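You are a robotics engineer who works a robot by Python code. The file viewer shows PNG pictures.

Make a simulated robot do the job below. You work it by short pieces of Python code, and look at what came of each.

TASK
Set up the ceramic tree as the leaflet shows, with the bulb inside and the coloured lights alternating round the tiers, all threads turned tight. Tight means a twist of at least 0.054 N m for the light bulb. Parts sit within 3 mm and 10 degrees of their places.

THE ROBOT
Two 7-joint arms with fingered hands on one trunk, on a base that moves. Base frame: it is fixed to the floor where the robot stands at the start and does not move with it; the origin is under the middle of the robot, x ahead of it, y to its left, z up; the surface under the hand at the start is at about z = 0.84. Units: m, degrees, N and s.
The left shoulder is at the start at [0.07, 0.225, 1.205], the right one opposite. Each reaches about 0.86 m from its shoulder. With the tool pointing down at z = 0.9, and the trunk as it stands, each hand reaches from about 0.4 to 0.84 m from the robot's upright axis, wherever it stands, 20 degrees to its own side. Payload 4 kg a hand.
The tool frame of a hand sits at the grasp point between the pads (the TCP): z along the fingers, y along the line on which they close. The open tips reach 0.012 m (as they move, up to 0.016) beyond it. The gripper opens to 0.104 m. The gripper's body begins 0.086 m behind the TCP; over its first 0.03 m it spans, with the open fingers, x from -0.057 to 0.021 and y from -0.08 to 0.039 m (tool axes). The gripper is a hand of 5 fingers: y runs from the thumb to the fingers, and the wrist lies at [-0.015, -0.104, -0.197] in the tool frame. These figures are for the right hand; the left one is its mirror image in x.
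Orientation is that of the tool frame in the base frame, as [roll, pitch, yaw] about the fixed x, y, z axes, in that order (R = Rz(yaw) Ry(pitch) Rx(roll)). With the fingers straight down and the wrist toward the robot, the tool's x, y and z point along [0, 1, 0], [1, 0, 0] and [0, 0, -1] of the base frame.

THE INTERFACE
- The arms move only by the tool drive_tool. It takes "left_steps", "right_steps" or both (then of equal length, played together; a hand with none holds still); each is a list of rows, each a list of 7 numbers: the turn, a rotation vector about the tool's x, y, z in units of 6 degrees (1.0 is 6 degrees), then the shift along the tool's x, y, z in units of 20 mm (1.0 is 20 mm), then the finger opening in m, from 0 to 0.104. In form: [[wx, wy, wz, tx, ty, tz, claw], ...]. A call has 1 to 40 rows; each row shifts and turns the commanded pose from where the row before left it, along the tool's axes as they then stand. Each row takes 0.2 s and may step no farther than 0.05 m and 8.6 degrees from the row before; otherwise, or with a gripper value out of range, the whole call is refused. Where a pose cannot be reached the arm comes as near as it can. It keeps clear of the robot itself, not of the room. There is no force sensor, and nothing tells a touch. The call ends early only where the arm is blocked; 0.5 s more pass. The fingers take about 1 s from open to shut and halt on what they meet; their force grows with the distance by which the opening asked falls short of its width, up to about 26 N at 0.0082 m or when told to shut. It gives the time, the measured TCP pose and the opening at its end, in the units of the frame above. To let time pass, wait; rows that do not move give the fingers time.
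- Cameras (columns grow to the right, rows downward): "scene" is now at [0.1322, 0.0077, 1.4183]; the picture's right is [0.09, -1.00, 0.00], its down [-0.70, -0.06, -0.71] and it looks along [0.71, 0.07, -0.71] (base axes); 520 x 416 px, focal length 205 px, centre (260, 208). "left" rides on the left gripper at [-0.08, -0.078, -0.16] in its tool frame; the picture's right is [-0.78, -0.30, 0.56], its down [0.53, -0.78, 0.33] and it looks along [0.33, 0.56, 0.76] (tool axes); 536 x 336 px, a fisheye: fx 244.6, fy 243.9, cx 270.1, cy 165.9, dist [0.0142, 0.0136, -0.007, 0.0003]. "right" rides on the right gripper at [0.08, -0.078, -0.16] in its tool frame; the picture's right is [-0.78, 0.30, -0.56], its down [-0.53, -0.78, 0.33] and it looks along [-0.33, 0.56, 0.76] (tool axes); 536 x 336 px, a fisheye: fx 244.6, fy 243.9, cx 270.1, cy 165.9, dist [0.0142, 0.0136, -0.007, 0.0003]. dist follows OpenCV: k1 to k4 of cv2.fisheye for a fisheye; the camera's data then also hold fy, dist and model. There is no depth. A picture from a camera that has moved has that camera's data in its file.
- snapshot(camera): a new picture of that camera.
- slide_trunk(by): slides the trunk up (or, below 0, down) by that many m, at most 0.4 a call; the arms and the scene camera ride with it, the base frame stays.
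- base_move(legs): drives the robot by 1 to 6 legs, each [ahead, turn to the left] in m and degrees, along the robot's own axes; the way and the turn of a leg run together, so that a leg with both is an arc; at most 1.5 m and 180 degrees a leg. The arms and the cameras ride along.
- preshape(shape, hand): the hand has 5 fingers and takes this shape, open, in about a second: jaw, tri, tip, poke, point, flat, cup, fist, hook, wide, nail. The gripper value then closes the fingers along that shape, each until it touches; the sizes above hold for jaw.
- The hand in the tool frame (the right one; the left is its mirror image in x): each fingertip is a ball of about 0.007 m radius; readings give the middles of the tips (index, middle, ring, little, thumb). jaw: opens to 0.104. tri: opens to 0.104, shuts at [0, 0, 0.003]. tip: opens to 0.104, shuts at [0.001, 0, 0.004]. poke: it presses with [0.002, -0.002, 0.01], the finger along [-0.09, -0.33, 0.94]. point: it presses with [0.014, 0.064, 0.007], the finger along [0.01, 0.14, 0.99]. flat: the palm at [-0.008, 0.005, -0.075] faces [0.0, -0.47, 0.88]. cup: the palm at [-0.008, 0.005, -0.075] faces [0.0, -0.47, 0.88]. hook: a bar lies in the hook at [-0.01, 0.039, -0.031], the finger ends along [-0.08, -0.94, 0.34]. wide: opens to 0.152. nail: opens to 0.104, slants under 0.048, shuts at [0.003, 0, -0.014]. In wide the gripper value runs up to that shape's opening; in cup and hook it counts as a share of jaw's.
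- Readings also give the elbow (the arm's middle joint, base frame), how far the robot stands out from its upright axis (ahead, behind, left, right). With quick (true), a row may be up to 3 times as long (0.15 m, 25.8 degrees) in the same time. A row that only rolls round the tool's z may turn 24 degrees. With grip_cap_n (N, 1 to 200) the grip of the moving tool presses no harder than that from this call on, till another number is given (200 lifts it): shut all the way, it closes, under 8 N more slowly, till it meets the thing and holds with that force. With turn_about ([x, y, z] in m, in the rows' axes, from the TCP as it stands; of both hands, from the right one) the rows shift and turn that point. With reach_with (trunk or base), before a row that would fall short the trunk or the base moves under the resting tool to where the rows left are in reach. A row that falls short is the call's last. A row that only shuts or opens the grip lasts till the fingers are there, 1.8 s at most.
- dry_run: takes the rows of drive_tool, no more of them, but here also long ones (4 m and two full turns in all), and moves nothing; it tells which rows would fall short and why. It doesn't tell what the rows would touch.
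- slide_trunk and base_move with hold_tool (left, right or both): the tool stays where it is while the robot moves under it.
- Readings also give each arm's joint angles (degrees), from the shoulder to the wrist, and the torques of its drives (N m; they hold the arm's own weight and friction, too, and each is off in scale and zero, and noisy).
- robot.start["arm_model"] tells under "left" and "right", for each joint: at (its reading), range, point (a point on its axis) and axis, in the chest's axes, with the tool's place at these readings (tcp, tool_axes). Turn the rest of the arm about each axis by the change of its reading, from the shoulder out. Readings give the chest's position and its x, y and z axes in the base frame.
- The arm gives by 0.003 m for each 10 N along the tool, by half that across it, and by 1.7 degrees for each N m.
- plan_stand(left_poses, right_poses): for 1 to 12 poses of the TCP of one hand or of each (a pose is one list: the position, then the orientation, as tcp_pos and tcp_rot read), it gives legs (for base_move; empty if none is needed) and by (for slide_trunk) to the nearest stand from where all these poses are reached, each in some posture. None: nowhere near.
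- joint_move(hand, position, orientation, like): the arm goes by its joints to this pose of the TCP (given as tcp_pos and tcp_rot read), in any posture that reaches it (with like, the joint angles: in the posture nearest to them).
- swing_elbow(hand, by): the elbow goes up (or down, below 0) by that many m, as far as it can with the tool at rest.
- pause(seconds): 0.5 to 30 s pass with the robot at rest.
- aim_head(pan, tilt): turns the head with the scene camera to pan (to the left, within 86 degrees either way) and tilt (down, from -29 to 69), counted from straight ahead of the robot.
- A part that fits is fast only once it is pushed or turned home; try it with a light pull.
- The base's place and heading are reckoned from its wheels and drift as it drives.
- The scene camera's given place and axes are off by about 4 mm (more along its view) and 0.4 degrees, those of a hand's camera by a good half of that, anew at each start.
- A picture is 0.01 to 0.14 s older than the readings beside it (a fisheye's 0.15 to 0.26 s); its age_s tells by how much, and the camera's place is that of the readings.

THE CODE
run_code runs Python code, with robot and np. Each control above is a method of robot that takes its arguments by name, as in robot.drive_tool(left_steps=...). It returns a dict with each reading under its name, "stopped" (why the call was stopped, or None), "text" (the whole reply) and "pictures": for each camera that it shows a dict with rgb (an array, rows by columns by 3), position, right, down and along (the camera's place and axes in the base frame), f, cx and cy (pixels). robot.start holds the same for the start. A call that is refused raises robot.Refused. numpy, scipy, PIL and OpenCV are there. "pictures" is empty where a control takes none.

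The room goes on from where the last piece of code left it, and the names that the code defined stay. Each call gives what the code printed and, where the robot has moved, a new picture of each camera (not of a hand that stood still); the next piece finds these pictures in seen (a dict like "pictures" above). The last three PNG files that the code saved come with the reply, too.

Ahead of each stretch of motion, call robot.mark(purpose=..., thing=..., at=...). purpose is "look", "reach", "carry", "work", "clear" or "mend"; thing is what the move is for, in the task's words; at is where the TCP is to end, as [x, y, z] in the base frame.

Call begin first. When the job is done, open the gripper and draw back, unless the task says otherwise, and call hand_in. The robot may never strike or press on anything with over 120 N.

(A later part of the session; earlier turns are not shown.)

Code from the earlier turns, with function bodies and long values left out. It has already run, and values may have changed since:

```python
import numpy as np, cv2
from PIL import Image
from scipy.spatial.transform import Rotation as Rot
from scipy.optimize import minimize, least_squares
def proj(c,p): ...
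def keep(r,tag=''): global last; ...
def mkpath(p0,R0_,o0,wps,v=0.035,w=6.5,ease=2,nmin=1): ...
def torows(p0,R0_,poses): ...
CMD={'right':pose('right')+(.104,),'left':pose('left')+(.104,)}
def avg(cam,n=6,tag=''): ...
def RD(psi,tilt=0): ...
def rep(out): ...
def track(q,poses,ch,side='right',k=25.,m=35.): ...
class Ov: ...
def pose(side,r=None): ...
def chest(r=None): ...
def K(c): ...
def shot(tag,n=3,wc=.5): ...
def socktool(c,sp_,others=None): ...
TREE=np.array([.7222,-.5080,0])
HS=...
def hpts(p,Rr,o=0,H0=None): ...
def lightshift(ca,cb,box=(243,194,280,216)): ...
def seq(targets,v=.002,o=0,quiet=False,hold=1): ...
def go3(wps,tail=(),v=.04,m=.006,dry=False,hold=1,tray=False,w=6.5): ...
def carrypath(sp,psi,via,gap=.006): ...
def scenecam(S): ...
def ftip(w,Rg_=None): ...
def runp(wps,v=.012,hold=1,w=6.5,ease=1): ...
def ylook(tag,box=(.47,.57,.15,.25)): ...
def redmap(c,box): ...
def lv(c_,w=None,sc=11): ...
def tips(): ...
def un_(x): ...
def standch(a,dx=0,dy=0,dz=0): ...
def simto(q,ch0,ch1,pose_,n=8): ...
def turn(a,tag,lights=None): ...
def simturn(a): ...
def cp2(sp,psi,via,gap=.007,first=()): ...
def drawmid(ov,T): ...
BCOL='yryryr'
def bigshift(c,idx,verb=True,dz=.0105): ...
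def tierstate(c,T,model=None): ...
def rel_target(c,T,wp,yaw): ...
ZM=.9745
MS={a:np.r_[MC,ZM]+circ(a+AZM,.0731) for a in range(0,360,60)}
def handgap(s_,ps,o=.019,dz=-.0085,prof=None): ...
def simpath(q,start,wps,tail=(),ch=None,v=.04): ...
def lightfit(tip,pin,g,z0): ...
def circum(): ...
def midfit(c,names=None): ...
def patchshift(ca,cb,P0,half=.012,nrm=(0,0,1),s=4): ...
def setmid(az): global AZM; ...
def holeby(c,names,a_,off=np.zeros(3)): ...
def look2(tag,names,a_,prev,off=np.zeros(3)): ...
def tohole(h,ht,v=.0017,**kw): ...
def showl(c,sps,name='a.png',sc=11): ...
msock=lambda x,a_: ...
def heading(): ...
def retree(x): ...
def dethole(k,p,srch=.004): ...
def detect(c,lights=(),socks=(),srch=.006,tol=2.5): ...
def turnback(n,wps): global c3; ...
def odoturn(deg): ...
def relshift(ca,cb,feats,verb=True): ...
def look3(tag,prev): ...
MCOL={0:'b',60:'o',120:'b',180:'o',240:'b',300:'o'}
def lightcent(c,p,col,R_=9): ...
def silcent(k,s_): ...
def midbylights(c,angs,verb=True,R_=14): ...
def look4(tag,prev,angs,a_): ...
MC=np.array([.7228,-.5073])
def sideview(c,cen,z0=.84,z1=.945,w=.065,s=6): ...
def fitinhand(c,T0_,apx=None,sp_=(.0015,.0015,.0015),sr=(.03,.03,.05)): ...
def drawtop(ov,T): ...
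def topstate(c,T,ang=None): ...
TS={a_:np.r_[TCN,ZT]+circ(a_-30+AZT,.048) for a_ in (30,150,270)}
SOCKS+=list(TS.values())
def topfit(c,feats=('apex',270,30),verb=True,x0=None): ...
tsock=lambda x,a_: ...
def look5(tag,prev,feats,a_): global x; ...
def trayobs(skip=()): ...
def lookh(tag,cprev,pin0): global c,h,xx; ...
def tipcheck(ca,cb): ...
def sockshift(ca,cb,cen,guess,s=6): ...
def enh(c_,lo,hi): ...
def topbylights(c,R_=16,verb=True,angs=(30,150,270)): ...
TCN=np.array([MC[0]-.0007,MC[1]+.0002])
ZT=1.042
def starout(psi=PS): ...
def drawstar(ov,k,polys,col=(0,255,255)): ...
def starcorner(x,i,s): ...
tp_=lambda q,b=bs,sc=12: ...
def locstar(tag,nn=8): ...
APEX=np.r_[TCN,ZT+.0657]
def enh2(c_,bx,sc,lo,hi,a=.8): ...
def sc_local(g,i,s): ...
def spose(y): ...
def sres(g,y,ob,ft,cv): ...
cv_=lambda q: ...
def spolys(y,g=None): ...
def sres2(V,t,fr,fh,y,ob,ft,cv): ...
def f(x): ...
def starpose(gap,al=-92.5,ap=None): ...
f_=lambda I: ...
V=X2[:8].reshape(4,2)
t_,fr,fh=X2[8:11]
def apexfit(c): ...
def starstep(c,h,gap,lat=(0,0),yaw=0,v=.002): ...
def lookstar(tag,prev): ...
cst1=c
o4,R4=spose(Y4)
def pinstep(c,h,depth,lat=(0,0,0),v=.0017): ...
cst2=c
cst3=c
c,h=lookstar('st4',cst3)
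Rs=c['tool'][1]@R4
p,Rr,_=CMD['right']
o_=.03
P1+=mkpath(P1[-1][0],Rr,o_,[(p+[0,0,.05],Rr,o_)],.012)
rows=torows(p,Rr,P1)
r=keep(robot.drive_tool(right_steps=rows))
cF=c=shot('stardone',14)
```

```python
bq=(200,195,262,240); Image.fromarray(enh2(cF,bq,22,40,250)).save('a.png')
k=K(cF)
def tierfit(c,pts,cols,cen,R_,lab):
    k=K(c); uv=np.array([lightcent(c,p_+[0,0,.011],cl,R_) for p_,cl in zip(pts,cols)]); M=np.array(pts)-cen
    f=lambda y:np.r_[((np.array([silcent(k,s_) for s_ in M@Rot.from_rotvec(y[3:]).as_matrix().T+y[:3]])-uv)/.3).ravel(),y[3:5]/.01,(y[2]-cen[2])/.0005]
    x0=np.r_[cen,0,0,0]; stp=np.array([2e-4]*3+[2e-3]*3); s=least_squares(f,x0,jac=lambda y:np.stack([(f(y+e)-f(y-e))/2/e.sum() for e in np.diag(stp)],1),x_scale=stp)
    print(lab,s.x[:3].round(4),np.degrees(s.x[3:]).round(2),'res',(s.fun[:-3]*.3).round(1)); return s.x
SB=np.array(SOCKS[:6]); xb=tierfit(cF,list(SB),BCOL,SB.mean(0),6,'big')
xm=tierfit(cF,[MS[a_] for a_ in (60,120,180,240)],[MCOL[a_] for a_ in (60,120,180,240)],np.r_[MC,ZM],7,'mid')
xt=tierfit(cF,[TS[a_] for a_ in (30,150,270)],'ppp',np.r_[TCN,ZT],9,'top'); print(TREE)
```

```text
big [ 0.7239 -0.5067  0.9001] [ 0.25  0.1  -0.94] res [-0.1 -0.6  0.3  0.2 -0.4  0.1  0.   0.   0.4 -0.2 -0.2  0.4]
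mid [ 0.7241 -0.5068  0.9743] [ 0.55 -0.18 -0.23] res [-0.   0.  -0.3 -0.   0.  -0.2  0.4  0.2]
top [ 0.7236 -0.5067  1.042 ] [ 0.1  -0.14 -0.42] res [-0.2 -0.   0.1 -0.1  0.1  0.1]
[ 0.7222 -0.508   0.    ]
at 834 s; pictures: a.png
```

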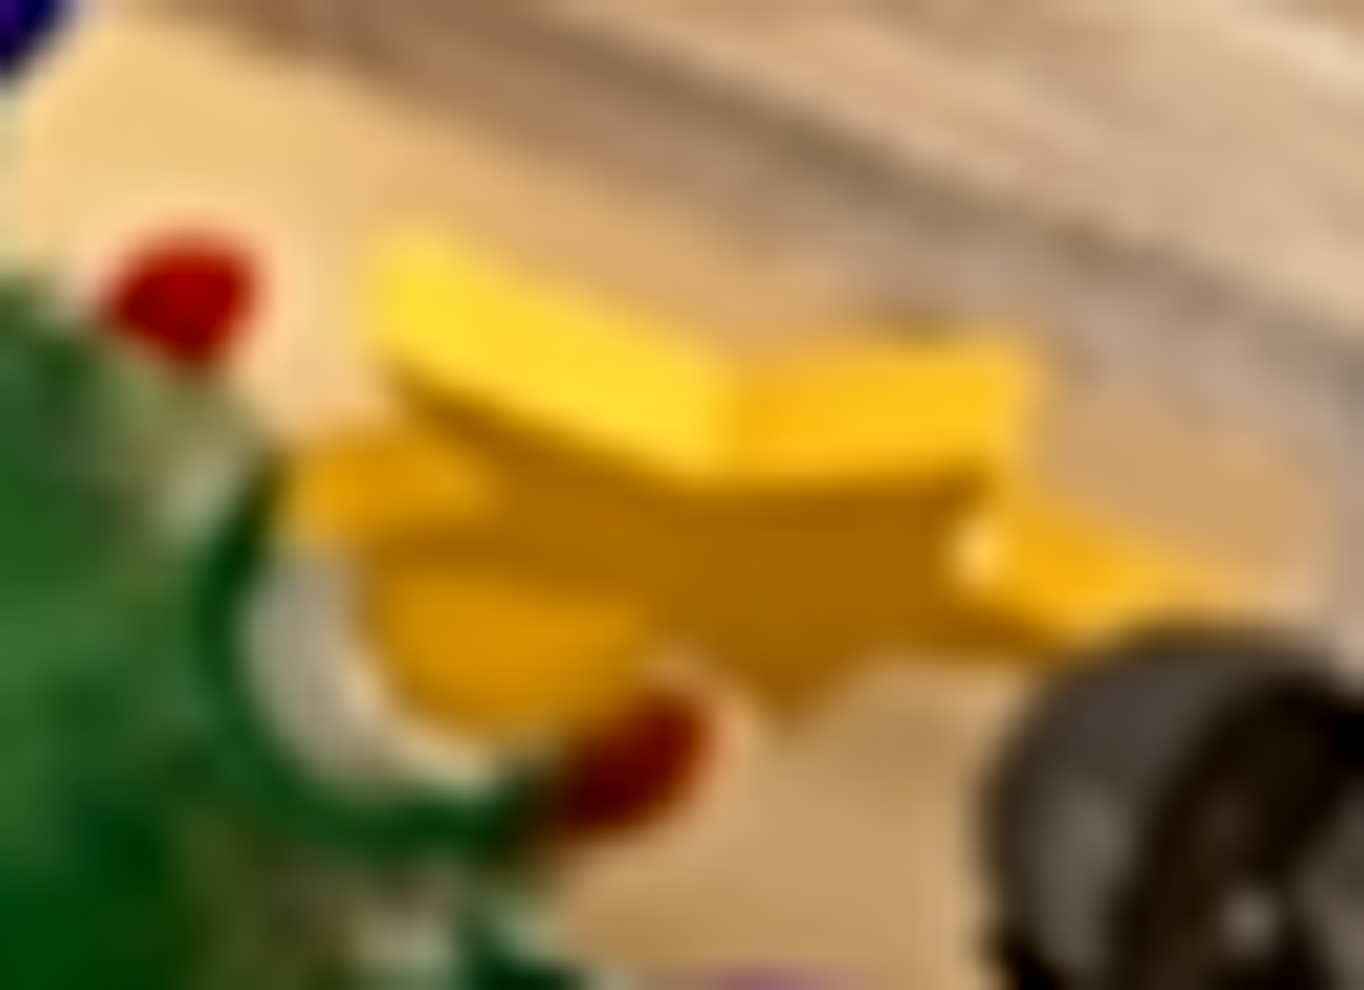

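```python
cv7=lambda q:np.array([200+q[0]/22-.5,195+q[1]/22-.5])
O7={(2,1):(410,215),(2,-1):(365,335),(1,1):(735,362),(1,-1):(700,480),(0,1):(1050,340),(0,-1):(1015,465),(4,-1):(290,545),(4,1):(310,445)}
ap=xt[:3]+Rot.from_rotvec(xt[3:]).as_matrix()@[0,0,.0657]; ha=socktool(cF,ap)*1e3; print(ha)
s=least_squares(lambda y:np.r_[sres2(V,t_,fr,fh,y,O7,[(355,600),(385,685),(440,730),(510,742),(600,700),(655,630)],cv7),(y[2]-ha[2])/1.],np.r_[ha,4,2,-6]); y=s.x; o7,R7=spose(y); Rs=cF['tool'][1]@R7
print(y.round(2),'offset from socket',(cF['tool'][1]@(o7-ha)).round(1),'tilt',np.degrees(np.arccos(Rs[2,2])).round(1),'plane az',(np.degrees(np.arctan2(Rs[1,0],Rs[0,0]))%180).round(1),s.fun.round(1))
W=[([.665,-.525,1.185],RD(0),.04),([.60,-.52,1.14],RD(14),.06),([.545,-.46,1.06],RD(30),.07)]
o=go3(W,v=.035,dry=True); print([int(oo['q'][1]) for oo in o])
for oo in o:
    P_,r_=hpts(oo['p'],oo['R'],.06); SP=APEX+np.array([[0,0,.05],[0,.022,.033],[0,-.022,.033],[0,0,.025]]); print(round((np.linalg.norm(P_[:,None]-SP[None],axis=2)-r_[:,None]).min()*1e3-4),end=' ')
```

```text
[ 3.6298 -4.9644 76.9438]
[ 4.45 -3.28 78.32  2.03  4.12 -8.31] offset from socket [ 1.9  0.5 -1.3] tilt 2.9 plane az 89.4 [-1.8  0.6 -0.9  1.3  0.2 -0.9  0.6 -0.1  0.8 -0.4  1.3  0.3 -0.8 -1.9  0.3 -3.4 -1.6  0.4  0.3 -0.9 -2.3  0.   1.4]
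11 rows every row is in reach | elb 456 fore 231 wr 173 cam 198 hand 92 tree 68 | err 71 6:83 144:146 -88:-76 98:119 -76:18 12:51 129:164 step 40
[144, 144, 145, 145, 145, 145, 145, 145, 145, 145, 145]
27 16 24 38 52 72 92 112 122 123 123
at 834 s; pictures: scene
```

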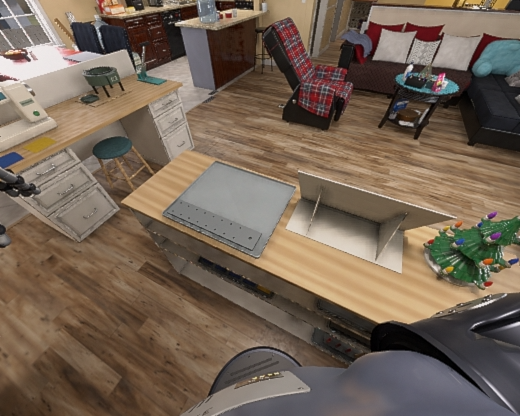

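```python
def lean(psi,a): 
    Rg=RD(psi); return Rot.from_rotvec(-np.radians(a)*np.array([-np.sin(np.radians(psi)),np.cos(np.radians(psi)),0])).as_matrix()@Rg
print(lean(0,20)[:,2])
SP=APEX+np.array([[0,0,.05],[0,.022,.033],[0,-.022,.033],[0,0,.025]])
cands=[[([.69,-.555,1.19],lean(-8,10),.04),([.63,-.59,1.16],lean(-5,20),.05),([.57,-.58,1.12],lean(0,25),.06)],
       [([.675,-.535,1.19],lean(-8,14),.04),([.61,-.55,1.16],lean(-5,26),.05),([.55,-.55,1.12],lean(0,32),.06)]]
for W in cands:
    o=go3(W,v=.03,dry=True); print([int(oo['q'][1]) for oo in o],[round((np.linalg.norm(hpts(oo['p'],oo['R'],.05)[0][:,None]-SP[None],axis=2)-HS[:,3][:,None]).min()*1e3-4) for oo in o])
```

```text
[ 0.342  -0.     -0.9397]
10 rows every row is in reach | elb 455 fore 249 wr 210 cam 198 hand 169 tree 70 | err 0 7:37 144:146 -117:-76 98:113 10:94 6:42 24:133 step 75
[144, 143, 144, 145, 145, 145, 145, 145, 145, 145] [28, 31, 45, 54, 67, 79, 95, 108, 113, 113]
10 rows right hand would fall short: row 4, 5, 8, 9 (row 4: joint 2 at its end (1 is at the shoulder); short by 0.029 m and 5.0 degrees; another posture of the arm reaches the last pose; with reach_with the r | elb 459 fore 210 wr 164 cam 196 hand 166 tree 70 | err 142 7:55 144:145 -98:-76 99:123 -21:34 -21:9 99:135 step 45
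[144, 145, 145, 145, 145, 145, 145, 145, 145, 145] [26, 24, 37, 52, 68, 86, 106, 123, 129, 129]
at 834 s; pictures: scene
```

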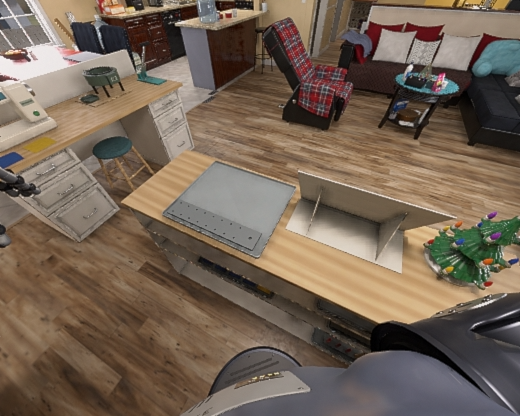

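```python
cands=[[([.712,-.575,1.186],RD(-9),.04),([.665,-.635,1.155],RD(-5),.05),([.59,-.63,1.09],RD(2),.06)],
       [([.705,-.57,1.186],RD(-9),.04),([.65,-.61,1.145],RD(-4),.05),([.57,-.58,1.07],RD(6),.06)]]
for W in cands:
    o=go3(W,v=.03,dry=True); print([int(oo['q'][1]) for oo in o],[round((np.linalg.norm(hpts(oo['p'],oo['R'],.05)[0][:,None]-SP[None],axis=2)-HS[:,3][:,None]).min()*1e3-4) for oo in o])
```

```text
12 rows every row is in reach | elb 429 fore 249 wr 210 cam 198 hand 170 tree 69 | err 0 5:41 135:144 -106:-75 79:97 10:19 12:29 105:134 step 6
[143, 141, 139, 137, 135, 135, 136, 137, 138, 139, 139, 139] [28, 34, 46, 60, 74, 88, 90, 92, 100, 110, 114, 114]
12 rows every row is in reach | elb 440 fore 250 wr 210 cam 198 hand 170 tree 69 | err 0 5:44 138:144 -106:-76 86:102 7:19 12:25 103:134 step 6
[143, 142, 140, 138, 138, 138, 139, 140, 141, 142, 142, 142] [28, 33, 44, 52, 61, 68, 71, 81, 95, 106, 110, 110]
at 834 s; pictures: scene
```

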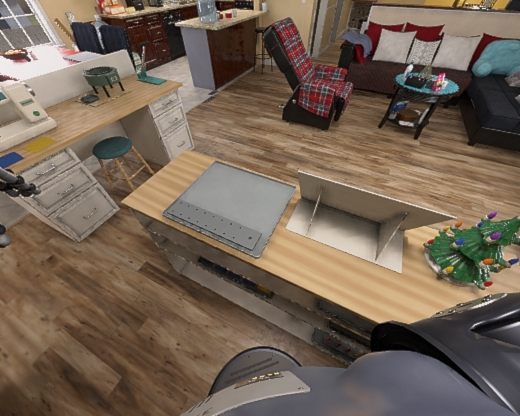

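```python
W=cands[0]; robot.mark(purpose='clear',thing='ceramic tree',at=[float(v) for v in W[-1][0]])
go3(W,v=.03)
cE=c=shot('final',16); S=avg('scene',16,'finalS')
k=K(cE); u=proj(k,np.r_[TCN,1.02]); print(u)
x0,y0=int(max(u[0]-95,0)),int(max(u[1]-95,0))
Image.fromarray(Ov(cE,(x0,y0,x0+190,y0+175),7,gamma=.9).im).save('a.png'); Image.fromarray(Ov(S,(410,190,520,300),10,gamma=.9).im).save('b.png')
```

```text
12 rows every row is in reach | elb 429 fore 249 wr 210 cam 198 hand 170 tree 69 | err 0 5:41 135:144 -106:-75 79:97 10:19 12:29 105:134 step 6
t 836.4  pos [ 0.5928 -0.6312  1.0869] err [ 2.8 -1.2 -3.1] open 0.0603 q [41.7, 138.7, -106.9, 90.1, 10.0, 24.0, 105.1]
[193.2349  75.5436]
at 836 s; pictures: scene, right, a.png, b.png
```

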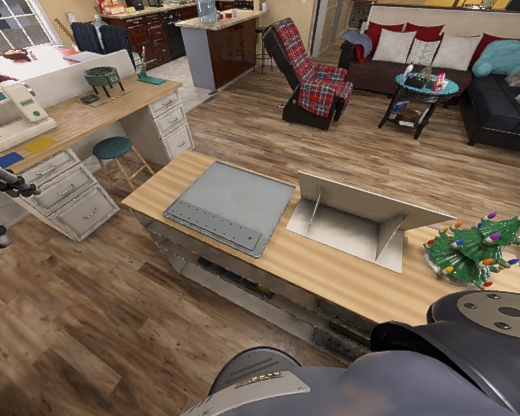

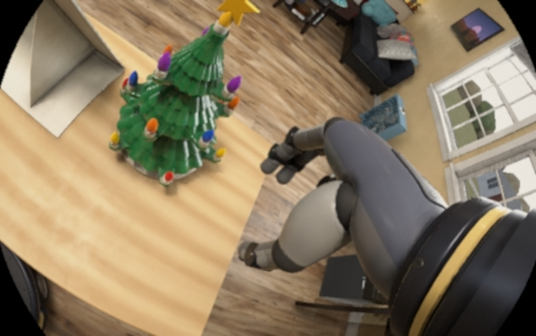

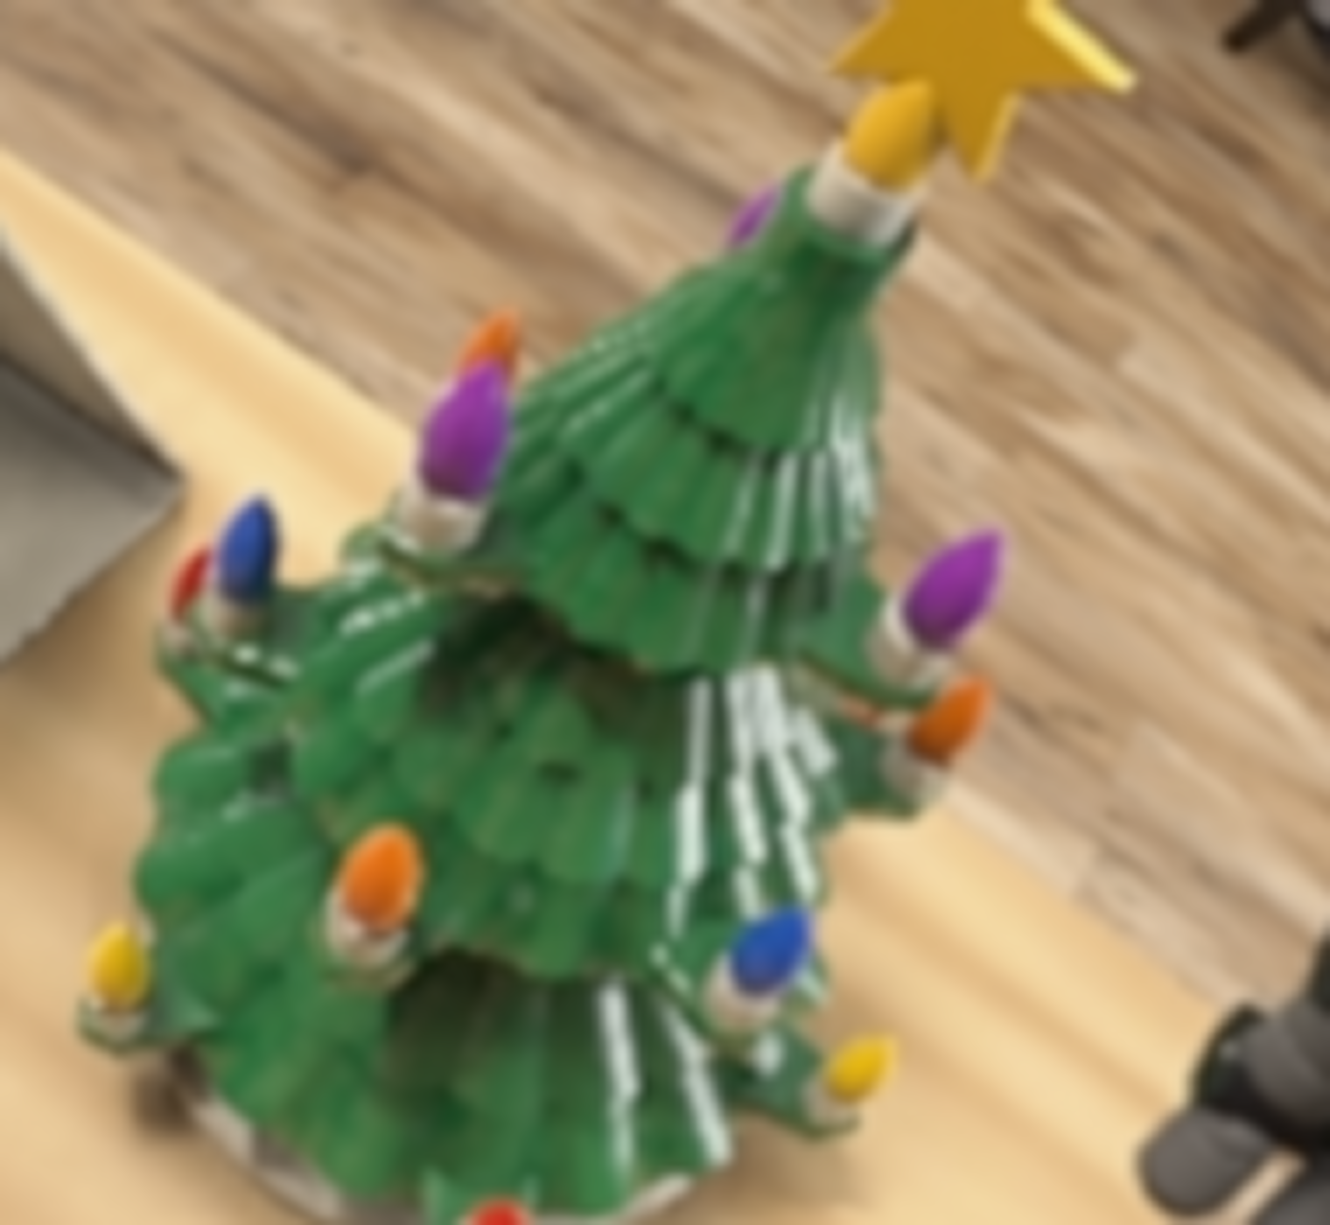

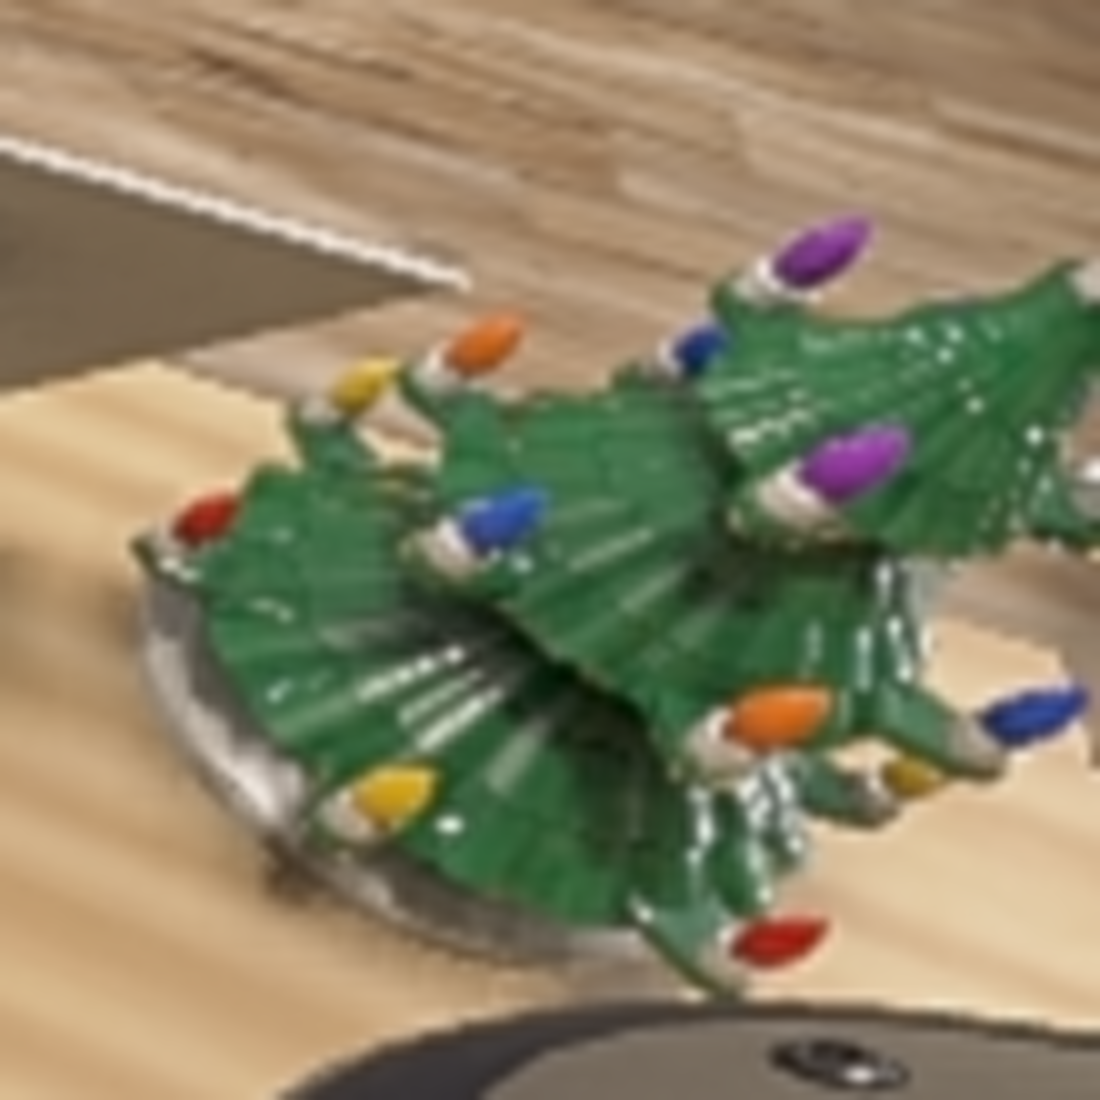

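Request:
hand_in()

```text
Handed in.
```

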